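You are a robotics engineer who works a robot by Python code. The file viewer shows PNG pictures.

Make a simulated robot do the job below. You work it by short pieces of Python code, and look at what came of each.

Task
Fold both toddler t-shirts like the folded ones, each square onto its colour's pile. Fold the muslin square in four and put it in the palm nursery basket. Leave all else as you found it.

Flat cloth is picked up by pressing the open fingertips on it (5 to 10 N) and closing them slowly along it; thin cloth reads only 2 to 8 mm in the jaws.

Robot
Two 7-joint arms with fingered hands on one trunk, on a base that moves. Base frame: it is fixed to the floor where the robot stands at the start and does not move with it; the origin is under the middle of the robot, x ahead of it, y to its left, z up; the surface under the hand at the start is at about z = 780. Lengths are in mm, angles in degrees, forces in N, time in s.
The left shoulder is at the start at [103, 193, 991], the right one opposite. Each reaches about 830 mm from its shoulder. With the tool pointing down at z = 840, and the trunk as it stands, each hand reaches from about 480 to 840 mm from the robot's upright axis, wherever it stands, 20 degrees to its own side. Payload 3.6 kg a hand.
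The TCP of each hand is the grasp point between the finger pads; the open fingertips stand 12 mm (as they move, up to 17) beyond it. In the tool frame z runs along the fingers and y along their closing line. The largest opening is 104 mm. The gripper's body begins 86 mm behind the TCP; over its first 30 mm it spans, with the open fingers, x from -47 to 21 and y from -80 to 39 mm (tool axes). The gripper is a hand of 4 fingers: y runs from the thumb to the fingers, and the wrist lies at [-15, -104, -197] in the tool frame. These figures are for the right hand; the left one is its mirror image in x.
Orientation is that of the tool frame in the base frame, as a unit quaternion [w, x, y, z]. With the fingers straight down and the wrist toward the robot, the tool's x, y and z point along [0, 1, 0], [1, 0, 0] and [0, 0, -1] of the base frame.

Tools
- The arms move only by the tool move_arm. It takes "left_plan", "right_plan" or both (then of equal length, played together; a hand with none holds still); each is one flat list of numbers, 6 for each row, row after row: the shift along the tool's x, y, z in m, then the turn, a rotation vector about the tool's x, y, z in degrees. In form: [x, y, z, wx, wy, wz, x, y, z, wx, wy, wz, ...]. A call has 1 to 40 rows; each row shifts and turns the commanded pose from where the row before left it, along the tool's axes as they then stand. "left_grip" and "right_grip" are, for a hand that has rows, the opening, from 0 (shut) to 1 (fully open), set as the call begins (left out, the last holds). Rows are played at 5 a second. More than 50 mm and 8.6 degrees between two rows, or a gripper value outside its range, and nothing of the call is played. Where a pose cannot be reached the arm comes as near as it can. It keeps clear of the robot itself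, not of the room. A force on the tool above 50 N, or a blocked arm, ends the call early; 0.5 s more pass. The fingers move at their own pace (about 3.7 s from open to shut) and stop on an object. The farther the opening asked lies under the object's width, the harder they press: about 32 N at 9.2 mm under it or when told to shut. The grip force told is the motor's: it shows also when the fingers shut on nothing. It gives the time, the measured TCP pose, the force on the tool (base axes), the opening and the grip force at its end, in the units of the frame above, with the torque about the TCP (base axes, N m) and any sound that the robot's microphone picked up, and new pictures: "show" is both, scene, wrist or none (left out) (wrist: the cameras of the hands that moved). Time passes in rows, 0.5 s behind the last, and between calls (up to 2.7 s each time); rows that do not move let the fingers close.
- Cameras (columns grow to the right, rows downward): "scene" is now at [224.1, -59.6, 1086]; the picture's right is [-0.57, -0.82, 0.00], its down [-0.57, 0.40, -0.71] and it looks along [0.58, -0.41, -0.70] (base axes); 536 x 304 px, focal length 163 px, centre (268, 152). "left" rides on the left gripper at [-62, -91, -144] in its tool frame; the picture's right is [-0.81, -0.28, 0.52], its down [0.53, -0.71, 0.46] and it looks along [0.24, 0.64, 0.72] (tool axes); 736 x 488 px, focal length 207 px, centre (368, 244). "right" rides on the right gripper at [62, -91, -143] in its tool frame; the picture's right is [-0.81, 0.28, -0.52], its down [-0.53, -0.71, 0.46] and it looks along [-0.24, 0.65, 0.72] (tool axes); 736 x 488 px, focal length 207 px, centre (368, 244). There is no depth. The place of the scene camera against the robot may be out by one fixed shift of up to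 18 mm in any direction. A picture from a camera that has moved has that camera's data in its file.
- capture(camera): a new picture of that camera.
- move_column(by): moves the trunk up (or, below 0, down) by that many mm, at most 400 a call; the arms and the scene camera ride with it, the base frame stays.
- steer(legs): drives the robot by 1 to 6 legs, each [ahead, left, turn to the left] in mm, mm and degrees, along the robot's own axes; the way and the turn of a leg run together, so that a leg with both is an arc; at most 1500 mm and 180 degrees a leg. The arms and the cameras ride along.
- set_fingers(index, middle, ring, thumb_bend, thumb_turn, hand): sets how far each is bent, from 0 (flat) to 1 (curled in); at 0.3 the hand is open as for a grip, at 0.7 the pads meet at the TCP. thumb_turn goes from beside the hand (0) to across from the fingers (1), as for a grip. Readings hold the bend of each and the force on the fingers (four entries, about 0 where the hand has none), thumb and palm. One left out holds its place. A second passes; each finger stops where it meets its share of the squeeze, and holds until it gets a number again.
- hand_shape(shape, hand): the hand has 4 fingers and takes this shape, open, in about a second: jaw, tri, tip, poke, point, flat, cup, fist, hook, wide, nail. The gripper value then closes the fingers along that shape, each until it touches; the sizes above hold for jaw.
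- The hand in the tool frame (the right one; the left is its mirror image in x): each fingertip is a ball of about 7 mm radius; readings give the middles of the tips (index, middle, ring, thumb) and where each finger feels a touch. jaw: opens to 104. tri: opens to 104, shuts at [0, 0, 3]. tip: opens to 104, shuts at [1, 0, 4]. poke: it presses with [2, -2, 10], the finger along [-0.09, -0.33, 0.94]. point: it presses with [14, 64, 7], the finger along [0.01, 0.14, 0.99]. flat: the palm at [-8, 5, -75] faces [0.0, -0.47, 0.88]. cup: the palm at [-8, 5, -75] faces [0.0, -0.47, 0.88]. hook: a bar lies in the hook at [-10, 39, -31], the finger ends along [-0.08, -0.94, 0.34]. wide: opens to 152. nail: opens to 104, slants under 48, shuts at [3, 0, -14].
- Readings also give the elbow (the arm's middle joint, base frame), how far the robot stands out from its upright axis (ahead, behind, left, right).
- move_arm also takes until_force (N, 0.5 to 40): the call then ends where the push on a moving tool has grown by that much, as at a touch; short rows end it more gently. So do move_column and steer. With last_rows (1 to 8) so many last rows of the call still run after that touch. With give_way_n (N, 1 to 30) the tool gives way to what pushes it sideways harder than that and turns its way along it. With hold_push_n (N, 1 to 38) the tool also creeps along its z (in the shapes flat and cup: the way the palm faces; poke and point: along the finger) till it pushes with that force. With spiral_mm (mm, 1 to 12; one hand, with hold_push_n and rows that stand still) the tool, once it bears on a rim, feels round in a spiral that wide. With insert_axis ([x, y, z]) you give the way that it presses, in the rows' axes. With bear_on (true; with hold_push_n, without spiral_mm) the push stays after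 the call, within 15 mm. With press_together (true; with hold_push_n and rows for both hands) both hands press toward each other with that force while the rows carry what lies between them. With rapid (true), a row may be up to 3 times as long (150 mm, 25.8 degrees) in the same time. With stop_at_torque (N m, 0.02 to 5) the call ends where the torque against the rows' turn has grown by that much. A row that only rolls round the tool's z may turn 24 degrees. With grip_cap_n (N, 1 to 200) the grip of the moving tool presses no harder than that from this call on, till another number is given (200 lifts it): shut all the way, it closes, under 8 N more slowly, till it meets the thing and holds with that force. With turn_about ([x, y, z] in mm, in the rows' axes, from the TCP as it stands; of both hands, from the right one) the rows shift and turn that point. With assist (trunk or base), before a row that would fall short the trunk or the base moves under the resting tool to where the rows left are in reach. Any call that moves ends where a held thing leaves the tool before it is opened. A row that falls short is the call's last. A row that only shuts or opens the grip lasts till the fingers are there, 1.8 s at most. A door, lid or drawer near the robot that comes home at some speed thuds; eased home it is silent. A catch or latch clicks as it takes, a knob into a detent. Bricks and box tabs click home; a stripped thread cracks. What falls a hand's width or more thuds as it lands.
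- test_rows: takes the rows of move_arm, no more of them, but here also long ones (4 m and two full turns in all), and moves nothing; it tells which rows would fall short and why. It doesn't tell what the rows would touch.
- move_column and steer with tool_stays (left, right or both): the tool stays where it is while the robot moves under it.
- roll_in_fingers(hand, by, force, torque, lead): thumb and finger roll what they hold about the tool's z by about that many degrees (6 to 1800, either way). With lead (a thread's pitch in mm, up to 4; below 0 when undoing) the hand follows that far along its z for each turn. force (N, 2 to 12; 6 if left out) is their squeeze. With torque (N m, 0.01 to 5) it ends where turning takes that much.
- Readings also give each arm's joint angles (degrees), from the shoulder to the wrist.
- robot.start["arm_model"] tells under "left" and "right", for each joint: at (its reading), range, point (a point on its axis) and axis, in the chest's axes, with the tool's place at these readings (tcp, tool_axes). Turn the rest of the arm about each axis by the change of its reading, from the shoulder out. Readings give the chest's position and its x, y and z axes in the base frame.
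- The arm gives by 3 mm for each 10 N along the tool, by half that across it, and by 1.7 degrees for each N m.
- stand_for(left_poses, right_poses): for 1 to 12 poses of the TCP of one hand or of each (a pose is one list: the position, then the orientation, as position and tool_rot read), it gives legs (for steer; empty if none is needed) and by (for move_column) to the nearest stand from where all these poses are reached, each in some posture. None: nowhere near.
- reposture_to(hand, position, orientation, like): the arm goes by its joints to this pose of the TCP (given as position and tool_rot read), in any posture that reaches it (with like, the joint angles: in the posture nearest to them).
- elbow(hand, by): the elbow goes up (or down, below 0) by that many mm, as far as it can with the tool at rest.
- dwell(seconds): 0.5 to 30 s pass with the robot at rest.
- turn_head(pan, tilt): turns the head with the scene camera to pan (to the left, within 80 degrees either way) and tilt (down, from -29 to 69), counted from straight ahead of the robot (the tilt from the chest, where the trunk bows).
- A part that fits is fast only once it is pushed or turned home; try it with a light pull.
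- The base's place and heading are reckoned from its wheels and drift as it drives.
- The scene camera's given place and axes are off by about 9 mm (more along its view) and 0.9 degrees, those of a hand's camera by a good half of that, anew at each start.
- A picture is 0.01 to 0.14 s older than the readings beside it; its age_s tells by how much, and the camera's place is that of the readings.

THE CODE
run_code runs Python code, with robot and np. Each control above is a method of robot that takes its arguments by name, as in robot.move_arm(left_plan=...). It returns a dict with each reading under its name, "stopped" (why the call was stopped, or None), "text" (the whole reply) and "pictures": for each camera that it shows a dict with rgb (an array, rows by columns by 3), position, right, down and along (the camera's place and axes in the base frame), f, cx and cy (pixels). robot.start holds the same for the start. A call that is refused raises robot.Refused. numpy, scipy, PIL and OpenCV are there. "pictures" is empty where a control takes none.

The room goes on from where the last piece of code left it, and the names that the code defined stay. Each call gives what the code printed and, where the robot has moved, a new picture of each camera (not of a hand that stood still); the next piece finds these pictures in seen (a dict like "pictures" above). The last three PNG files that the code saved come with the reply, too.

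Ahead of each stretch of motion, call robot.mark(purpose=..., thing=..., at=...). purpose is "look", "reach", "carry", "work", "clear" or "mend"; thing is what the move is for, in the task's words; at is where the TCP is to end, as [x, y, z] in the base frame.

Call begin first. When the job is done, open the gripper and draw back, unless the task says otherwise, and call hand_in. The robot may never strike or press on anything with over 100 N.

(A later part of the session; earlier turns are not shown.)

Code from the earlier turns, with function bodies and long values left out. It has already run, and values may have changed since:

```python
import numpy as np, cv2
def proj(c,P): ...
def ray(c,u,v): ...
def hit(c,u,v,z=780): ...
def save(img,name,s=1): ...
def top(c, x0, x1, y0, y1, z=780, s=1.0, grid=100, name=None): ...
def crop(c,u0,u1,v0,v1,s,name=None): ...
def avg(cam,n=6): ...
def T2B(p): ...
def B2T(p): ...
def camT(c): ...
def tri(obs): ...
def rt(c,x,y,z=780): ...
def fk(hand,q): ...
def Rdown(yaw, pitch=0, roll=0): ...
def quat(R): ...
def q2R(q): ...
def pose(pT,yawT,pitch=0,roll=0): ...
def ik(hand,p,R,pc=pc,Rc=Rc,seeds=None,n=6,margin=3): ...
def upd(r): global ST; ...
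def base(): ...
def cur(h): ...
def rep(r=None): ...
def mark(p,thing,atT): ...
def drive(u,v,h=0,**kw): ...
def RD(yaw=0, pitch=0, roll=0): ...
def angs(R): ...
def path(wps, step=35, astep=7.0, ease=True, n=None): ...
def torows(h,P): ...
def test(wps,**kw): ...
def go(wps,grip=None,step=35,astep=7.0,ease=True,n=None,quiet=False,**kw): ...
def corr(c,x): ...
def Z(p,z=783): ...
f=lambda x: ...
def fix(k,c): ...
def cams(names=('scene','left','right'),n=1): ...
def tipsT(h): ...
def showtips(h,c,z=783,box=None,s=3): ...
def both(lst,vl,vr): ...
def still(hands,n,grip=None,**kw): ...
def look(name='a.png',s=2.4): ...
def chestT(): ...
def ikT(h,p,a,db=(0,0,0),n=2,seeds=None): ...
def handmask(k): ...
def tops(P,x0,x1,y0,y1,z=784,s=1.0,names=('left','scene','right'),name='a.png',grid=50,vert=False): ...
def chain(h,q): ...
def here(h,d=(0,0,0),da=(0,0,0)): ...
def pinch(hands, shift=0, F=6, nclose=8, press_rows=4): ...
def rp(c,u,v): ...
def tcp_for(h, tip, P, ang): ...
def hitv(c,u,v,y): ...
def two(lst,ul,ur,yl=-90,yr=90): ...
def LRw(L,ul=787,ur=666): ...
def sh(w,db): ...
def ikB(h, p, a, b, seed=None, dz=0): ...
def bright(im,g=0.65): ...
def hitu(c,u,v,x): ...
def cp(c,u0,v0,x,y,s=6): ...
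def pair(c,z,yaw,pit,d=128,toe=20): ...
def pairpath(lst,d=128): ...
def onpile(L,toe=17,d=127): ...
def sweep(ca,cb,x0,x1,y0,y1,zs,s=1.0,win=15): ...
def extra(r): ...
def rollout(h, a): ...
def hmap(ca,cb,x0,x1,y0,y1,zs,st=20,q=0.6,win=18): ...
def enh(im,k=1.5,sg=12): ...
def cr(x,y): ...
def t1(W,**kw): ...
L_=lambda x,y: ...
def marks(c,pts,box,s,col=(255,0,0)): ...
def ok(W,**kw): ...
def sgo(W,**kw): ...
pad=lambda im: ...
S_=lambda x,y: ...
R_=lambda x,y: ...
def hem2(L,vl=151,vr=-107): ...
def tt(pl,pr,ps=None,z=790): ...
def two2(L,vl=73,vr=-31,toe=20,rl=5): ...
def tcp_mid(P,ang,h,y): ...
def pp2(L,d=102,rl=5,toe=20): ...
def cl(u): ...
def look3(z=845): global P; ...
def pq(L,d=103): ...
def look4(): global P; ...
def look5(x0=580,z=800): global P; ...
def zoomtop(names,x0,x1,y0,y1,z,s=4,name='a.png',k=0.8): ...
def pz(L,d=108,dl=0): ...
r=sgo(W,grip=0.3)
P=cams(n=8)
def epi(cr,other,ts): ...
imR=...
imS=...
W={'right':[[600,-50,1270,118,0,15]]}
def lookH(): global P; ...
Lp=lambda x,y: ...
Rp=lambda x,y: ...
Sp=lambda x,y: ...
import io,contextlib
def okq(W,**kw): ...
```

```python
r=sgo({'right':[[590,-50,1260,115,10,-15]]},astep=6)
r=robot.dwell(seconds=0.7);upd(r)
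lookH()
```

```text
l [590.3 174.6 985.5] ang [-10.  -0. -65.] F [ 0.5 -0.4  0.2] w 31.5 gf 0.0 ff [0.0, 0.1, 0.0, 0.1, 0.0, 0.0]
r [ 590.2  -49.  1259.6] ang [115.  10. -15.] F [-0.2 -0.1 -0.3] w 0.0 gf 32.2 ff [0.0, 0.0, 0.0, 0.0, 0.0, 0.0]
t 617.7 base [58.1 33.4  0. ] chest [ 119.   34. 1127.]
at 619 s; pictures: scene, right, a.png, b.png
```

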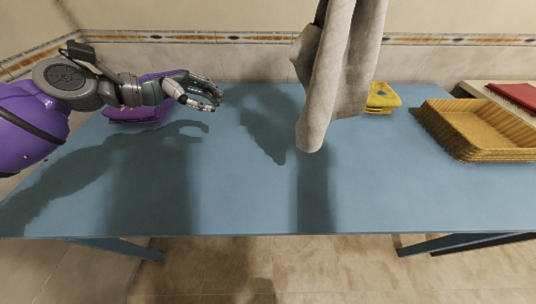

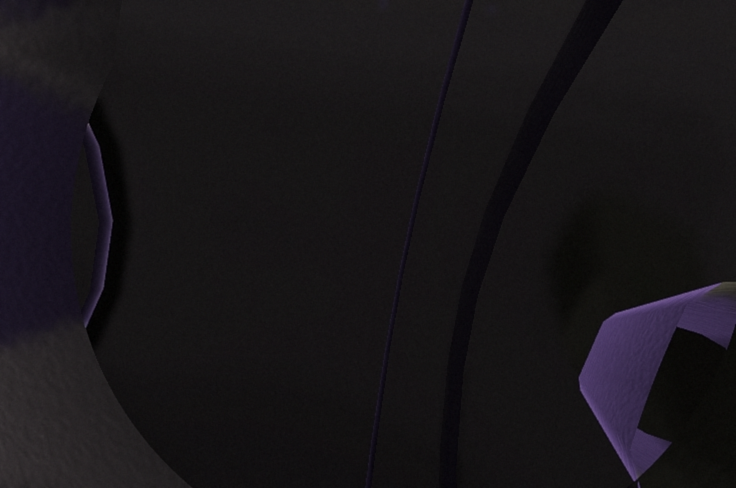

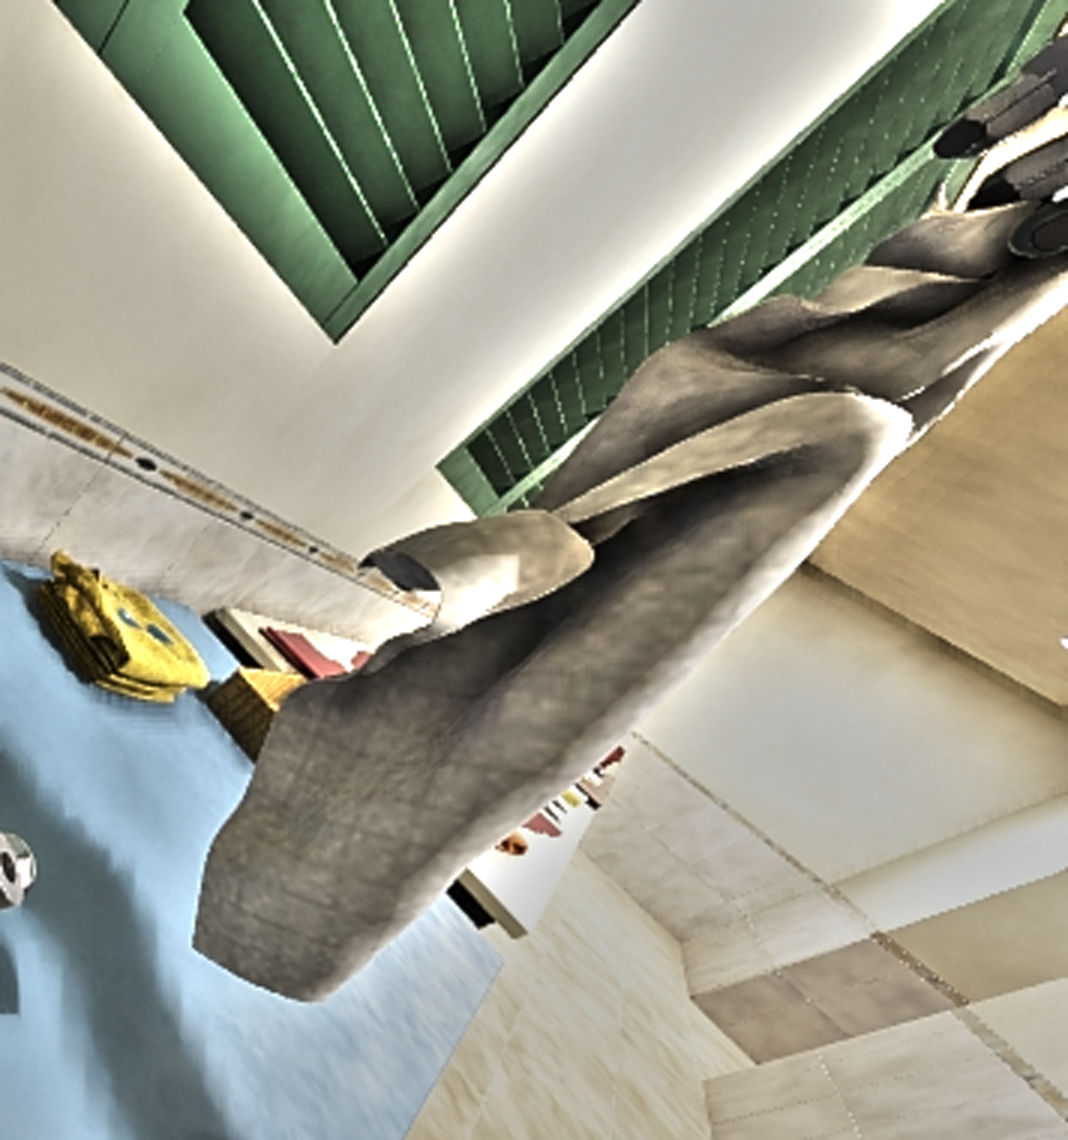

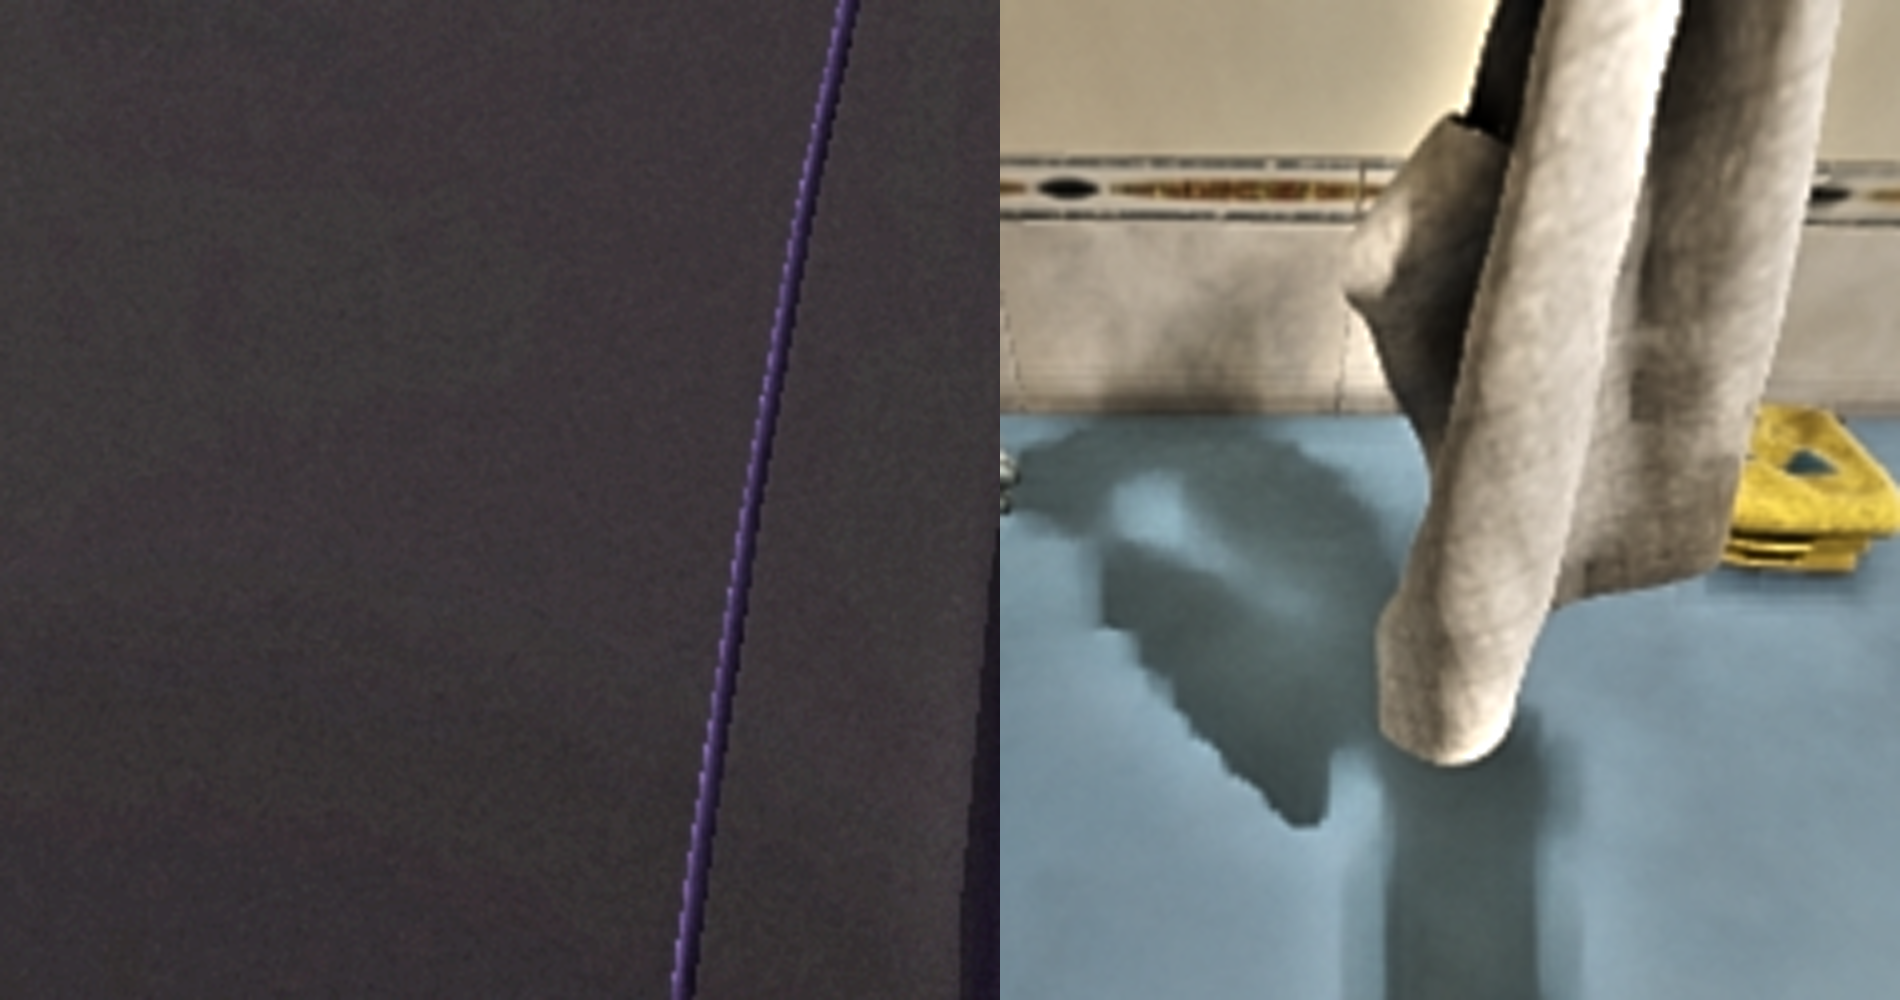

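```python
print('tip',tri([Lp(362,563),Sp(1346,292)]),tri([Lp(440,595),Sp(1346,292)]),tri([Lp(440,595),Sp(1350,240)]))
print('top of piece',tri([Lp(560,515),Sp(1450,117)]))
print('low',tri([Lp(193,943),Sp(1385,725)]),tri([Lp(315,1000),Sp(1450,765)]))
a=np.asarray(P['left']['rgb']).astype(np.uint8)[150:270,470:610]
s_=np.asarray(P['scene']['rgb']).astype(np.uint8)[10:100,275:335]
save(np.hstack([cv2.resize(enh(a,0.6,15),None,fx=7.5,fy=7.5,interpolation=cv2.INTER_CUBIC),cv2.resize(enh(s_,0.6,10),None,fx=10,fy=10,interpolation=cv2.INTER_CUBIC)]),'a.png')
```

```text
tip (array([ 618.1,    9.8, 1076.5]), array([7.8, 7.8])) (array([ 589. ,   12.8, 1086.1]), array([6.7, 6.7])) (array([ 592. ,   12.2, 1093.5]), array([1.3, 1.3]))
top of piece (array([ 593.5,  -15.6, 1132.2]), array([2.5, 2.5]))
low (array([541.9, -23.4, 895.4]), array([0.3, 0.3])) (array([494.6, -43.7, 923.6]), array([0.7, 0.7]))
at 619 s; pictures: a.png
```

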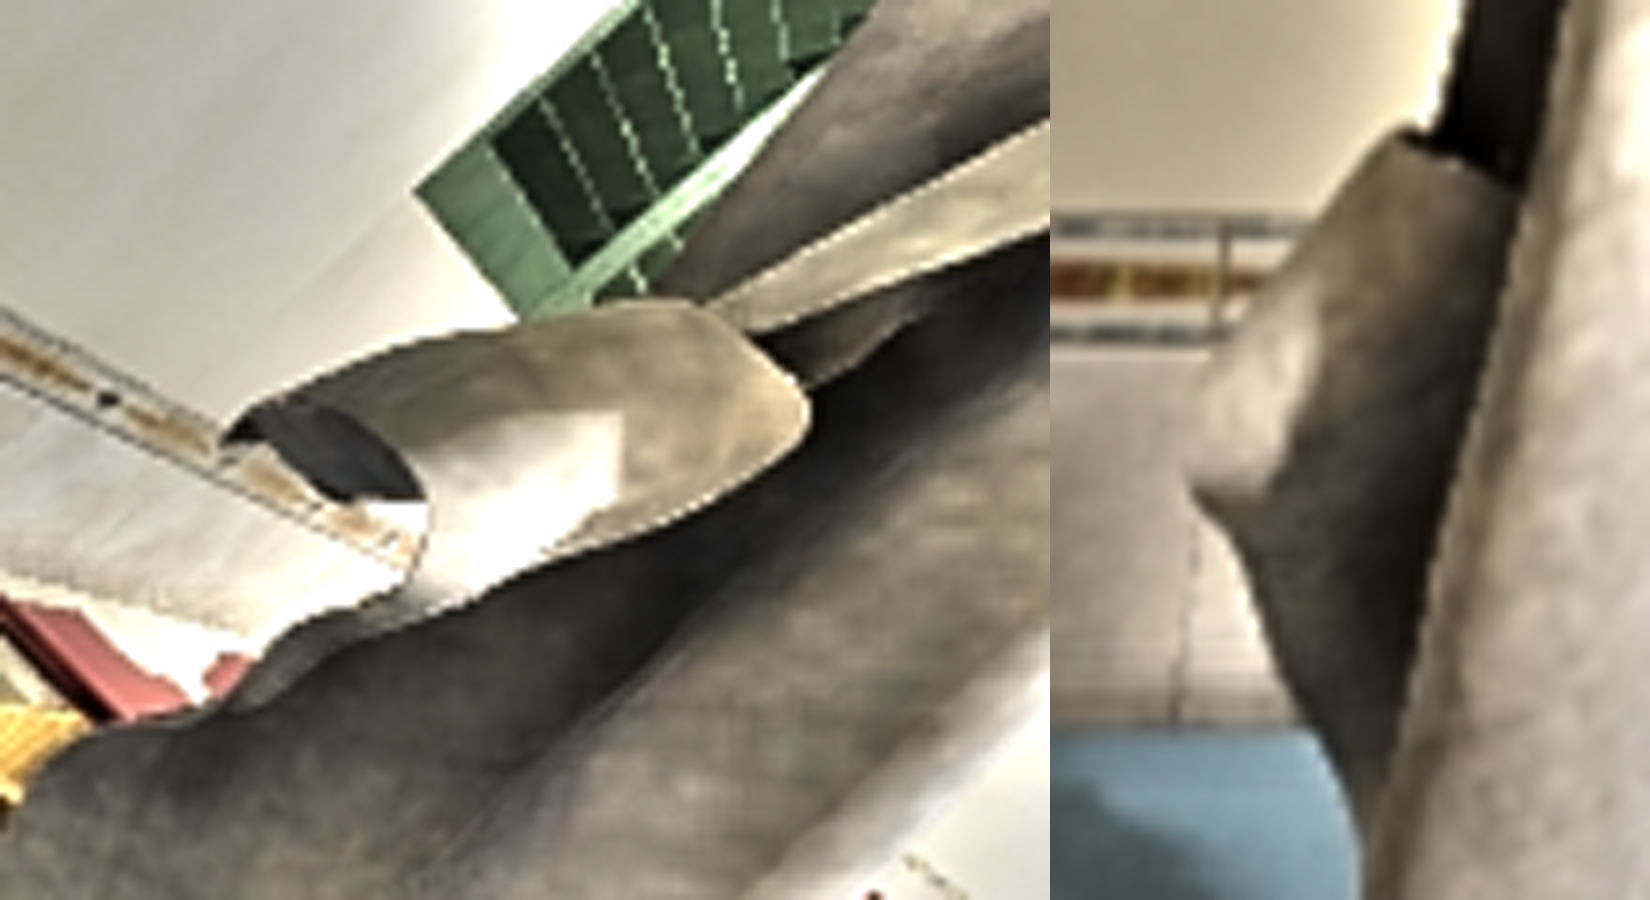

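```python
import inspect
P=cams()
print(cur('left'),cur('right'))
lookH()
```

```text
(array([590.32510349, 174.46361279, 985.5       ]), array([[ 0.07108485,  0.98548062, -0.15419111],
       [ 0.41789601, -0.16978506, -0.89248863],
       [-0.90570959, -0.00099342, -0.42389756]])) (array([ 589.9944538 ,  -49.39630026, 1260.1       ]), array([[-0.89378171, -0.41690847,  0.16535293],
       [-0.36814437,  0.89254192,  0.26045852],
       [-0.25617178,  0.17191931, -0.95122015]]))
at 619 s; pictures: a.png, b.png
```

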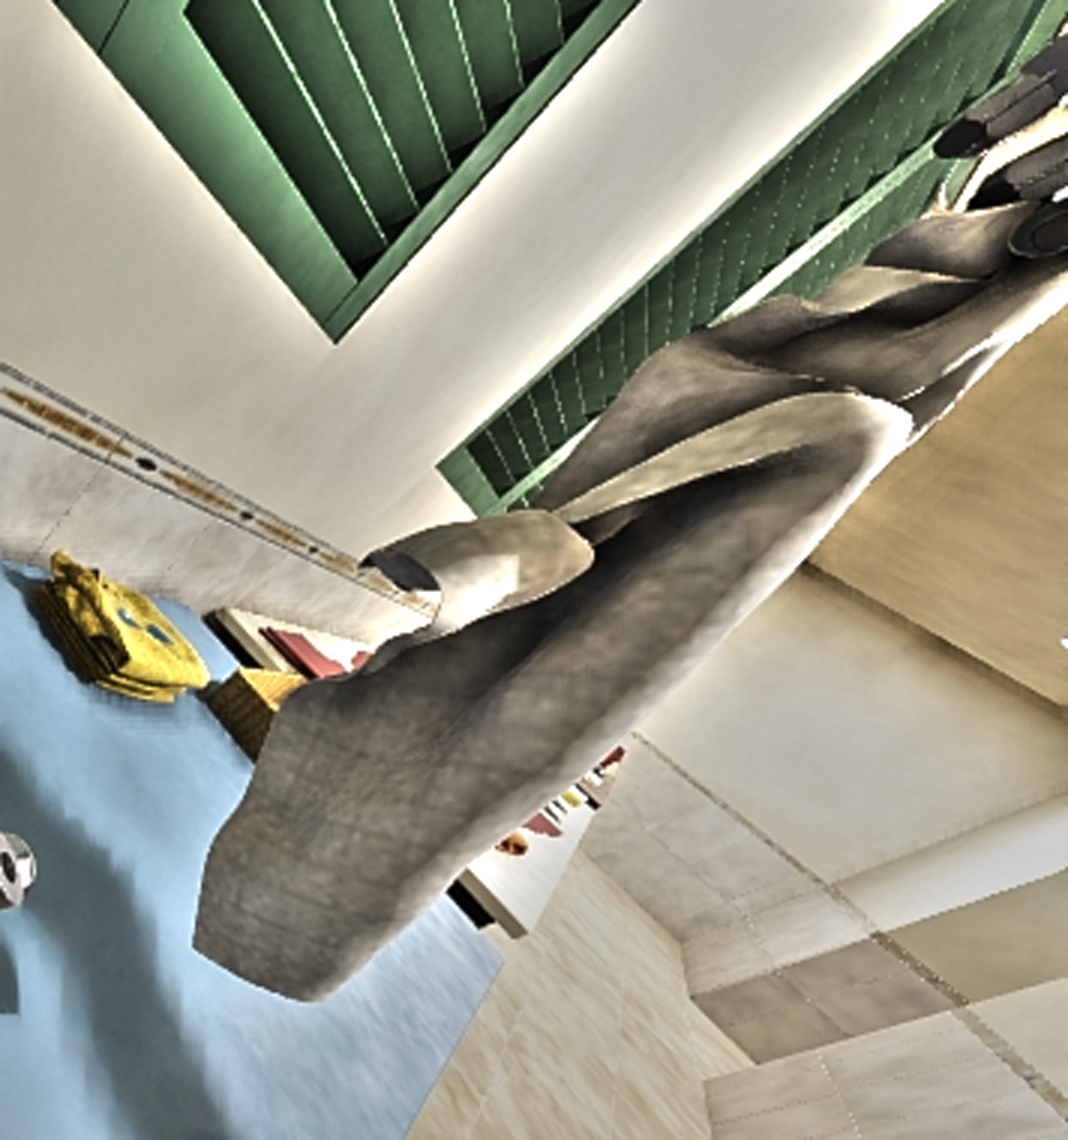

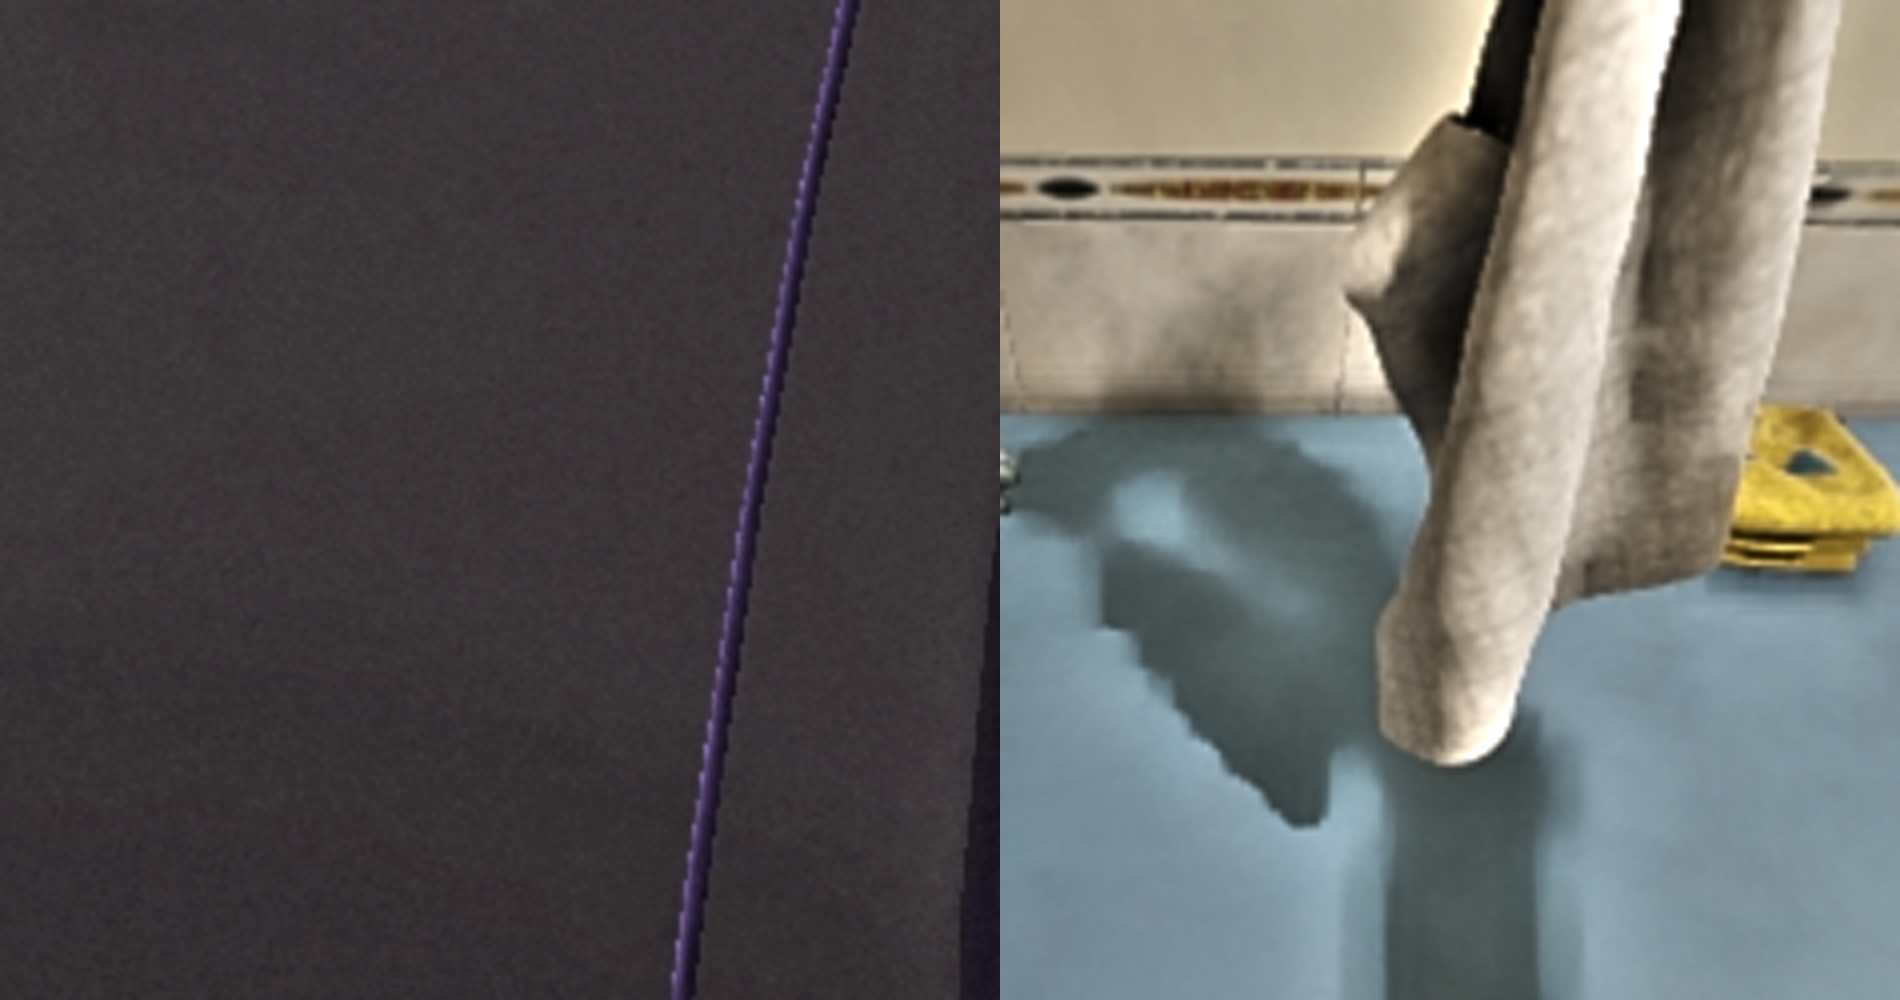

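```python
P=cams(n=12)
a=crop(P['left'],480,610,150,270,8)
b=crop(P['scene'],275,345,5,115,9)
H=max(a.shape[0],b.shape[0])
a=np.pad(a,((0,H-a.shape[0]),(0,0),(0,0)));b=np.pad(b,((0,H-b.shape[0]),(0,0),(0,0)))
save(np.hstack([enh(a,0.6,30),enh(b,0.6,30)]),'a.png')
save(cv2.resize(np.asarray(P['left']['rgb']).astype(np.uint8),None,fx=2,fy=2,interpolation=cv2.INTER_CUBIC),'b.png')
save(cv2.resize(np.asarray(P['scene']['rgb']).astype(np.uint8),None,fx=3,fy=3,interpolation=cv2.INTER_CUBIC),'c.png')
print(P['left']['position'],P['scene']['position'])
print(tipsT('left'))
```

```text
[ 518.27758489  292.37919727 1103.8       ] [ 267.01581263   47.24097203 1199.96388814]
[[612.33834292 164.98489445 988.48516139]
 [612.14241208 171.58808465 974.1820327 ]
 [614.65638035 181.54916051 960.31599754]
 [567.32466013 175.84705282 984.11230458]]
at 619 s; pictures: a.png, b.png, c.png
```

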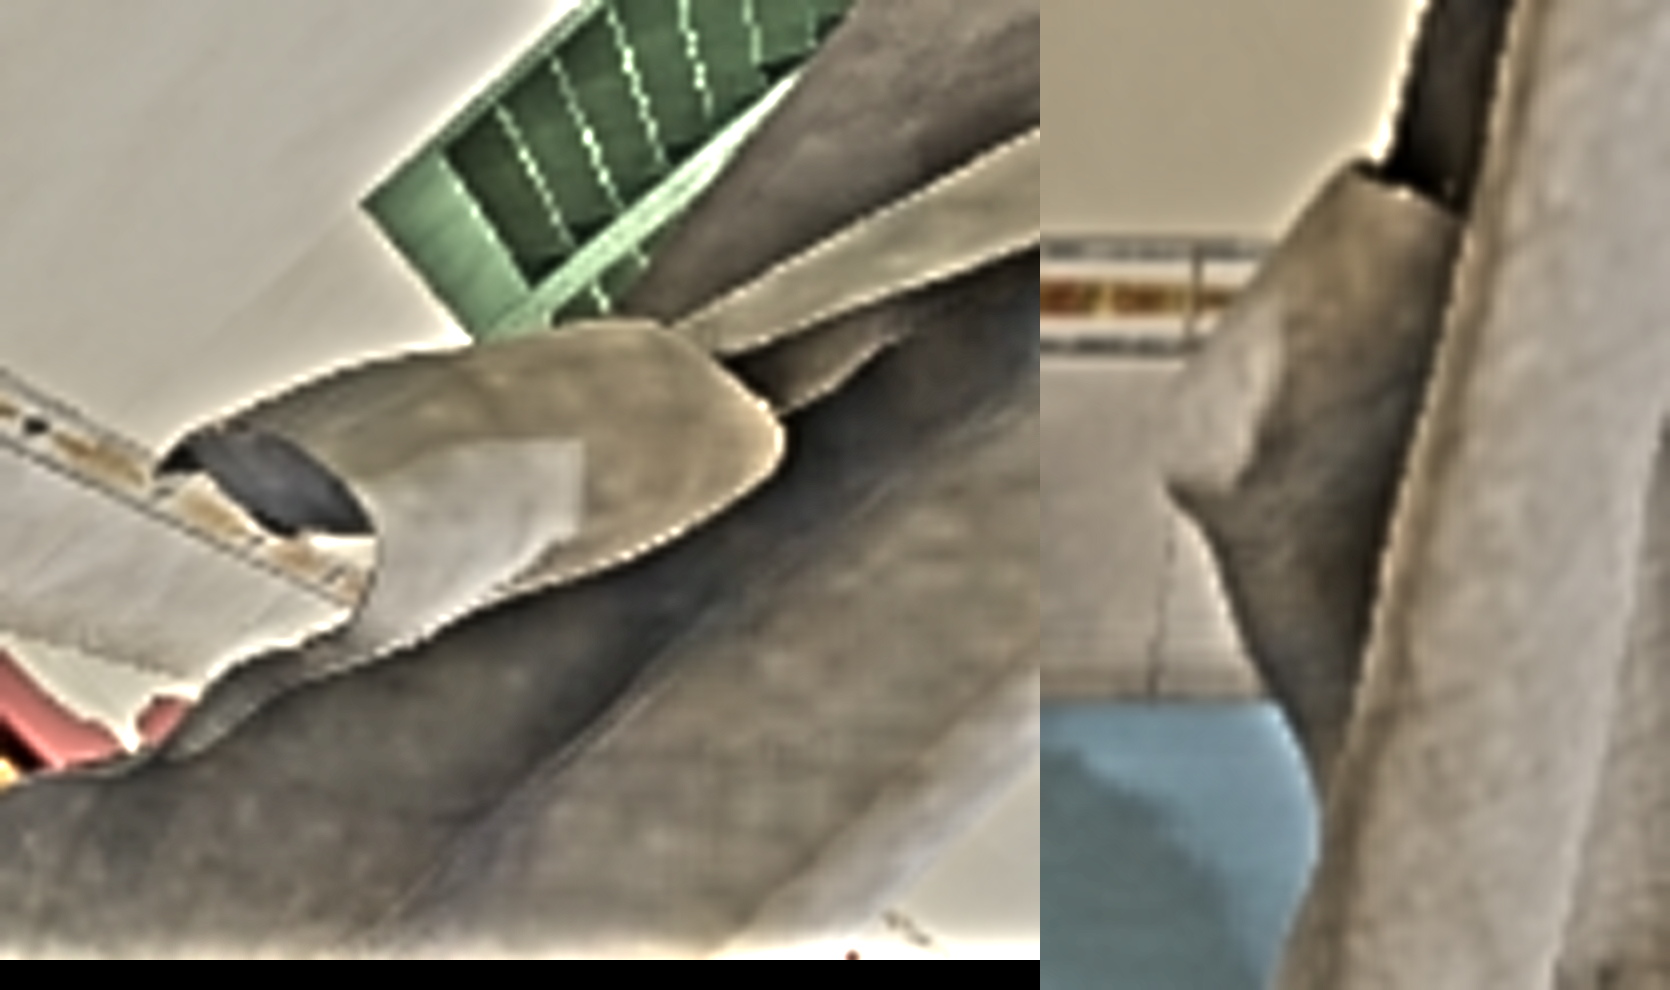

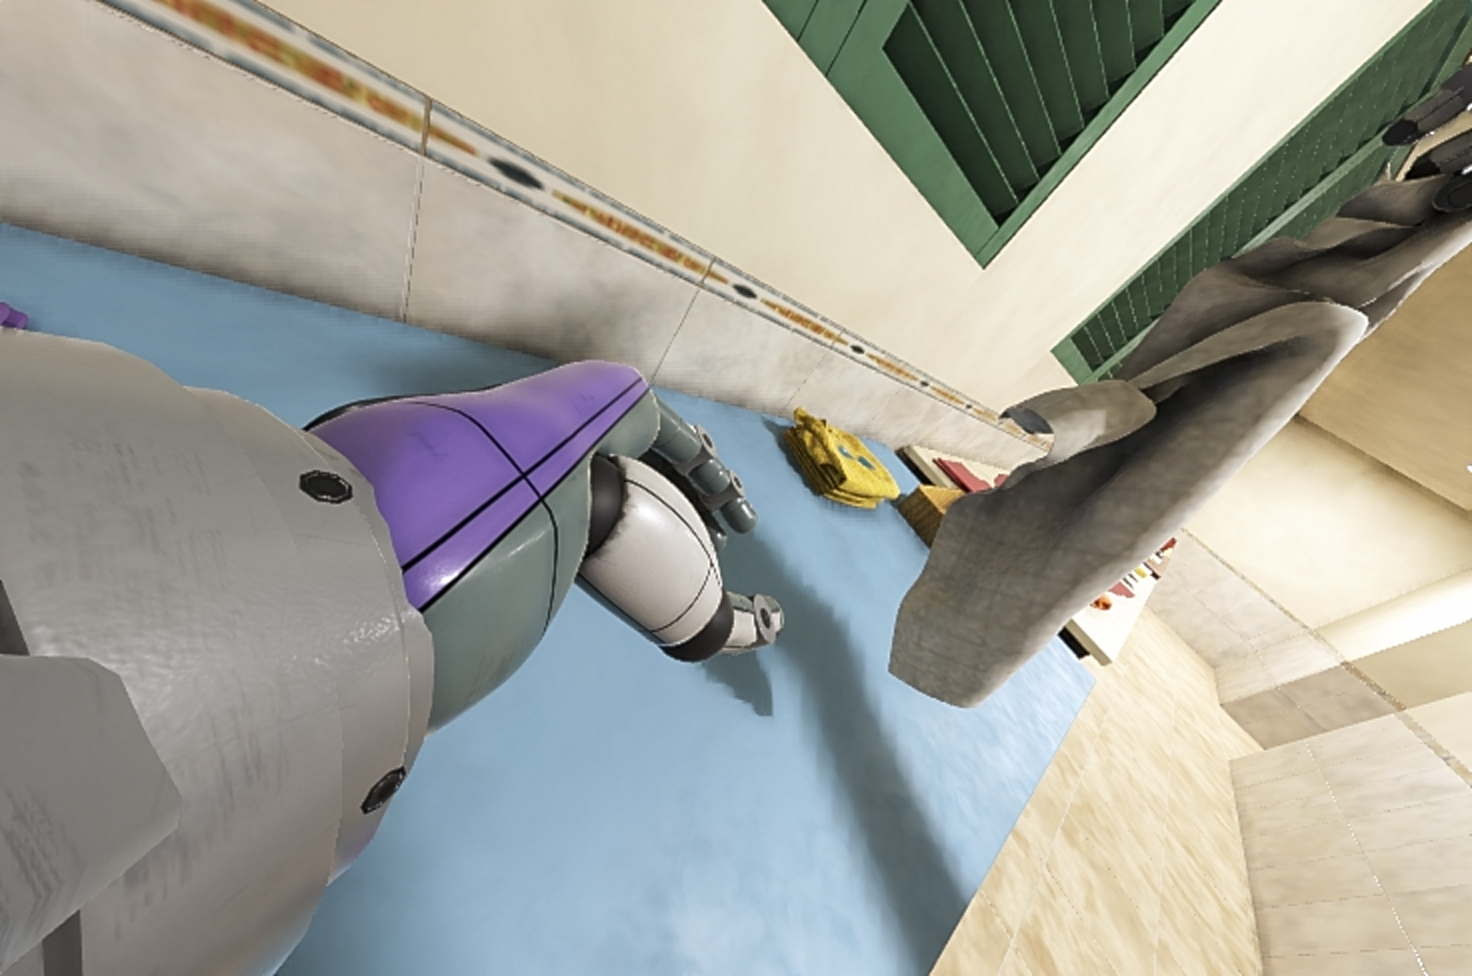

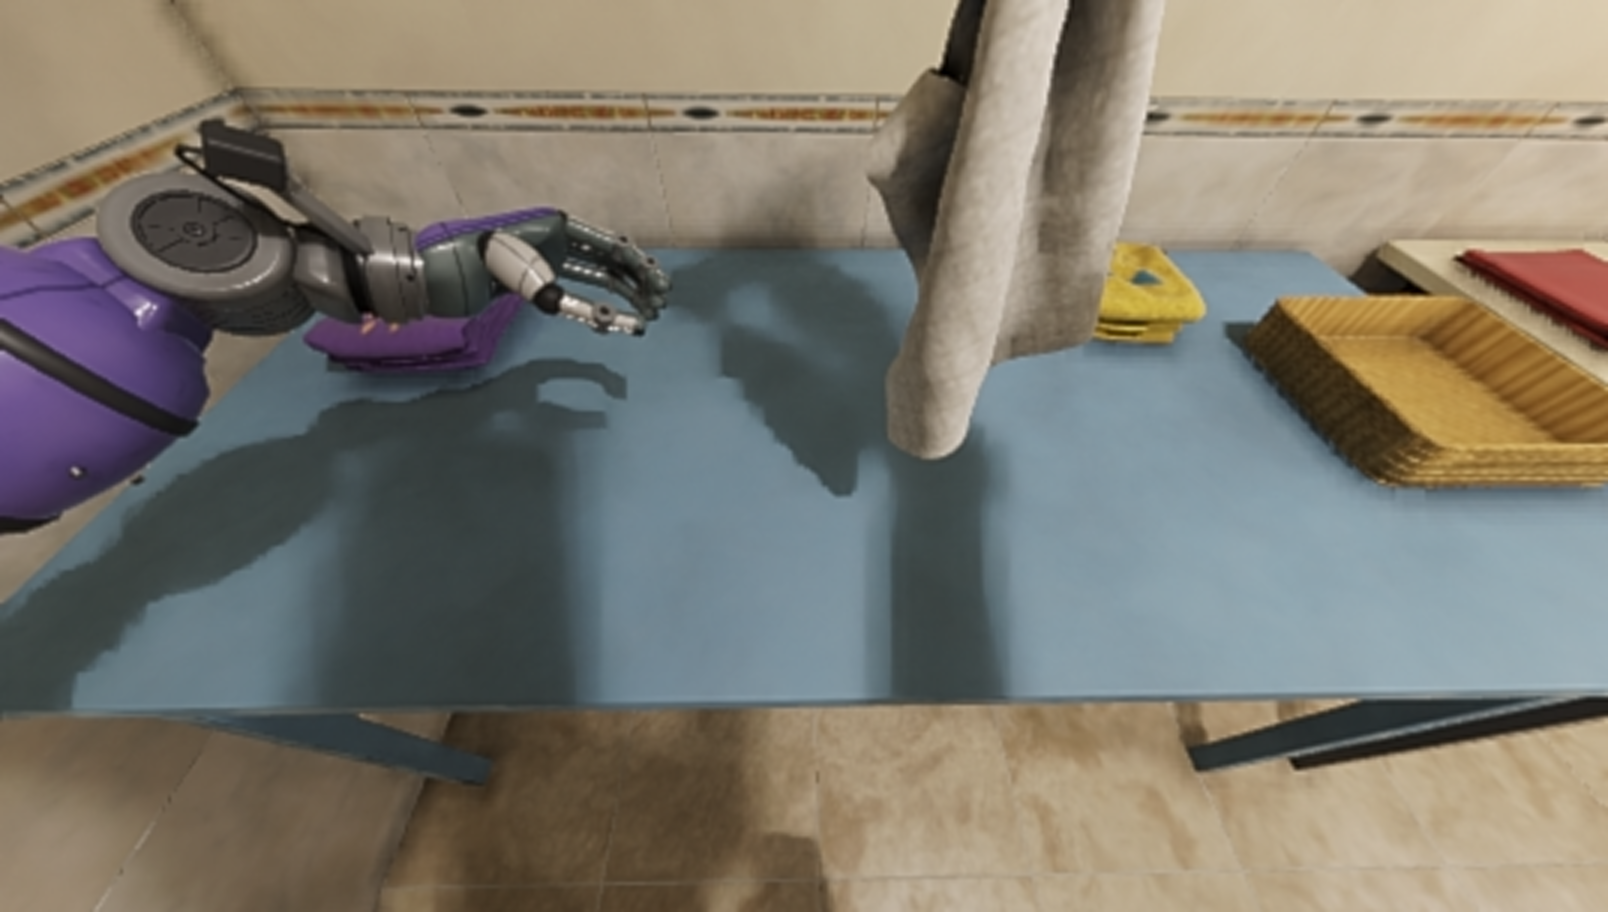

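```python
mark('reach','muslin square (second corner)',(603,-4,1088))
W={'left':[[598,110,1060,-8,0,-68],[605,48,1098,-5,0,-72]]}
sgo(W,grip=0.45)
P=cams(n=8)
print(tipsT('left').round())
for q in [(592,12,1090),(618,7,1078),(593,-16,1132)]:
    print(q,proj(P['left'],q)[0].round(),proj(P['scene'],q)[0].round())
a=crop(P['left'],330,530,200,380,5)
b=crop(P['scene'],235,345,5,105,9)
save(np.hstack([enh(a,0.6,30),enh(b,0.6,30)]),'a.png')
```

```text
l [ 603.8   47.6 1097.9] ang [ -5.   0. -72.] F [ 0.3 -0.4  0.4] w 46.4 gf 0.1 ff [0.1, 0.0, 0.1, 0.0, 0.1, 0.1]
r [ 589.9  -49.3 1260.1] ang [115.  10. -15.] F [-0.4 -0.  -0.3] w 0.0 gf 31.5 ff [0.0, 0.1, 0.0, 0.1, 0.1, 0.0]
t 620.5 base [58.1 33.4  0. ] chest [ 119.   33. 1126.]
[[ 634.   39. 1102.]
 [ 634.   44. 1086.]
 [ 635.   53. 1071.]
 [ 573.   48. 1097.]]
(592, 12, 1090) [392. 301.] [289.  50.]
(618, 7, 1078) [377. 286.] [290.  52.]
(593, -16, 1132) [439. 278.] [310.  21.]
at 620 s; pictures: scene, left, a.png
```

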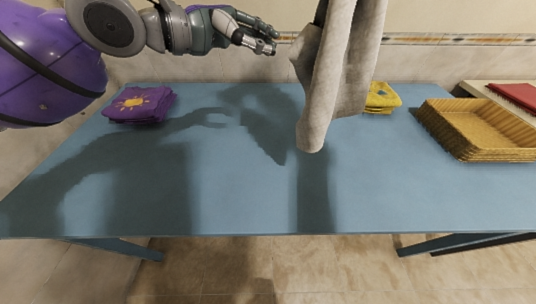

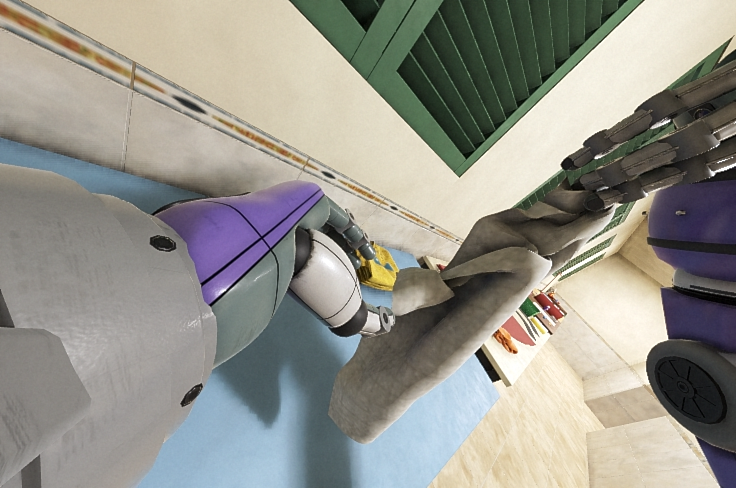

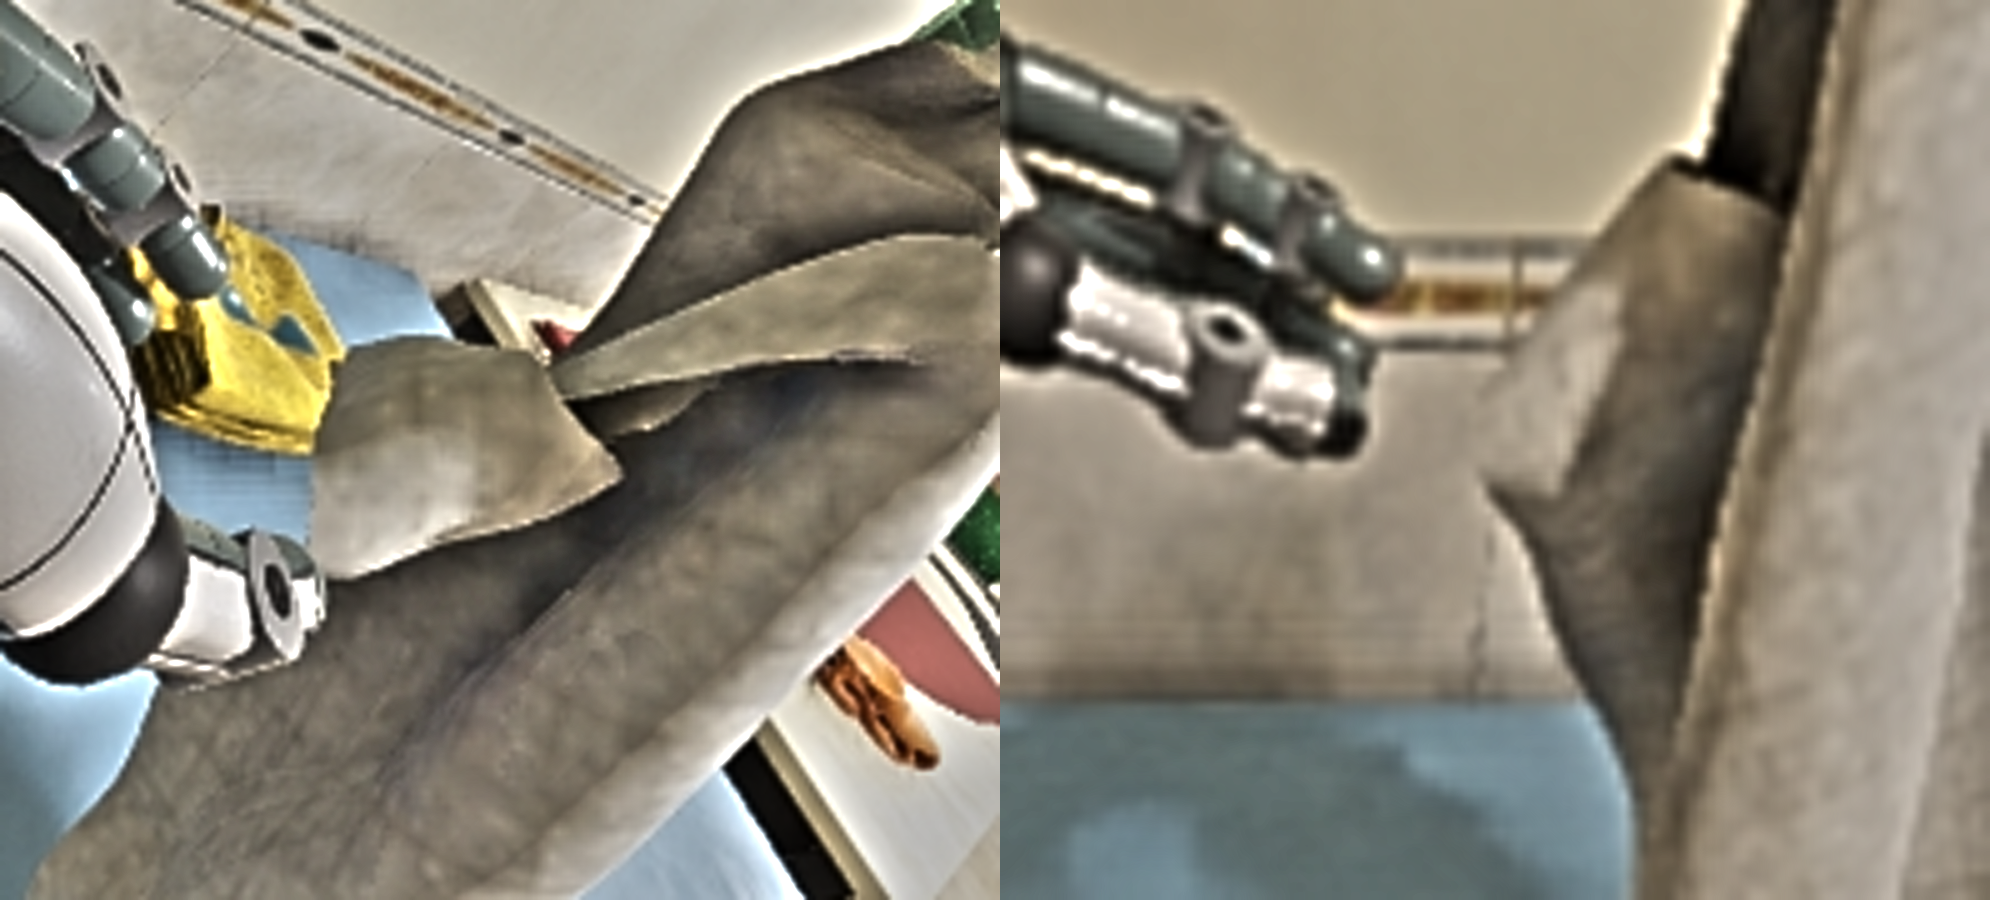

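```python
print(cur('left')[0],cur('right')[0])
P=cams(n=8)
p1,R1=cur('left')
R0=np.array([[ 0.07108485,  0.98548062, -0.15419111],[ 0.41789601, -0.16978506, -0.89248863],[-0.90570959, -0.00099342, -0.42389756]]);p0=np.array([590.325,174.464,985.5])
c1=P['left'];c0=dict(c1)
D=R0@R1.T
c0['position']=p0+D@(np.array(c1['position'])-p1)
for k in('right','down','along'):c0[k]=D@np.array(c1[k])
print(c0['position'])
im=enh(crop(c1,330,530,200,380,5),0.6,30).copy()
sc=enh(crop(P['scene'],235,345,5,105,9),0.6,30).copy()
cols=[(255,0,0),(0,200,0),(0,0,255),(255,0,255),(0,200,200)]
for col,(x,y) in zip(cols,[(155,480),(240,430),(375,530),(785,440),(290,535)]):
    c,r=cp(c0,480,150,x,y,8)
    for t in range(260,380,10):
        q=np.array(c['position'])+r*t
        a=(proj(c1,q)[0]-[330,200]+.5)*5; cv2.circle(im,tuple(int(v) for v in a),3,col,-1)
        b=(proj(P['scene'],q)[0]-[235,5]+.5)*9; cv2.circle(sc,tuple(int(v) for v in b),3,col,-1)
        if t%40==0: cv2.putText(im,str(t),tuple(int(v) for v in a),0,0.5,col,1);cv2.putText(sc,str(t),tuple(int(v) for v in b),0,0.5,col,1);print((x,y),t,q.round())
save(np.hstack([im,sc]),'a.png')
```

```text
[ 603.79735329   47.58209922 1097.9       ] [ 589.93609968  -49.31509191 1260.1       ]
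[ 518.51586591  292.12169534 1103.90909829]
(155, 480) 280 [ 613.   29. 1083.]
(155, 480) 320 [ 627.   -8. 1080.]
(155, 480) 360 [ 640.  -46. 1076.]
(240, 430) 280 [ 611.   28. 1094.]
(240, 430) 320 [ 624.  -10. 1092.]
(240, 430) 360 [ 637.  -47. 1091.]
(375, 530) 280 [ 591.   22. 1094.]
(375, 530) 320 [ 601.  -17. 1093.]
(375, 530) 360 [ 612.  -55. 1092.]
(785, 440) 280 [ 571.   18. 1128.]
(785, 440) 320 [ 578.  -21. 1131.]
(785, 440) 360 [ 585.  -60. 1134.]
(290, 535) 280 [ 597.   24. 1088.]
(290, 535) 320 [ 608.  -14. 1085.]
(290, 535) 360 [ 619.  -53. 1083.]
at 620 s; pictures: a.png
```

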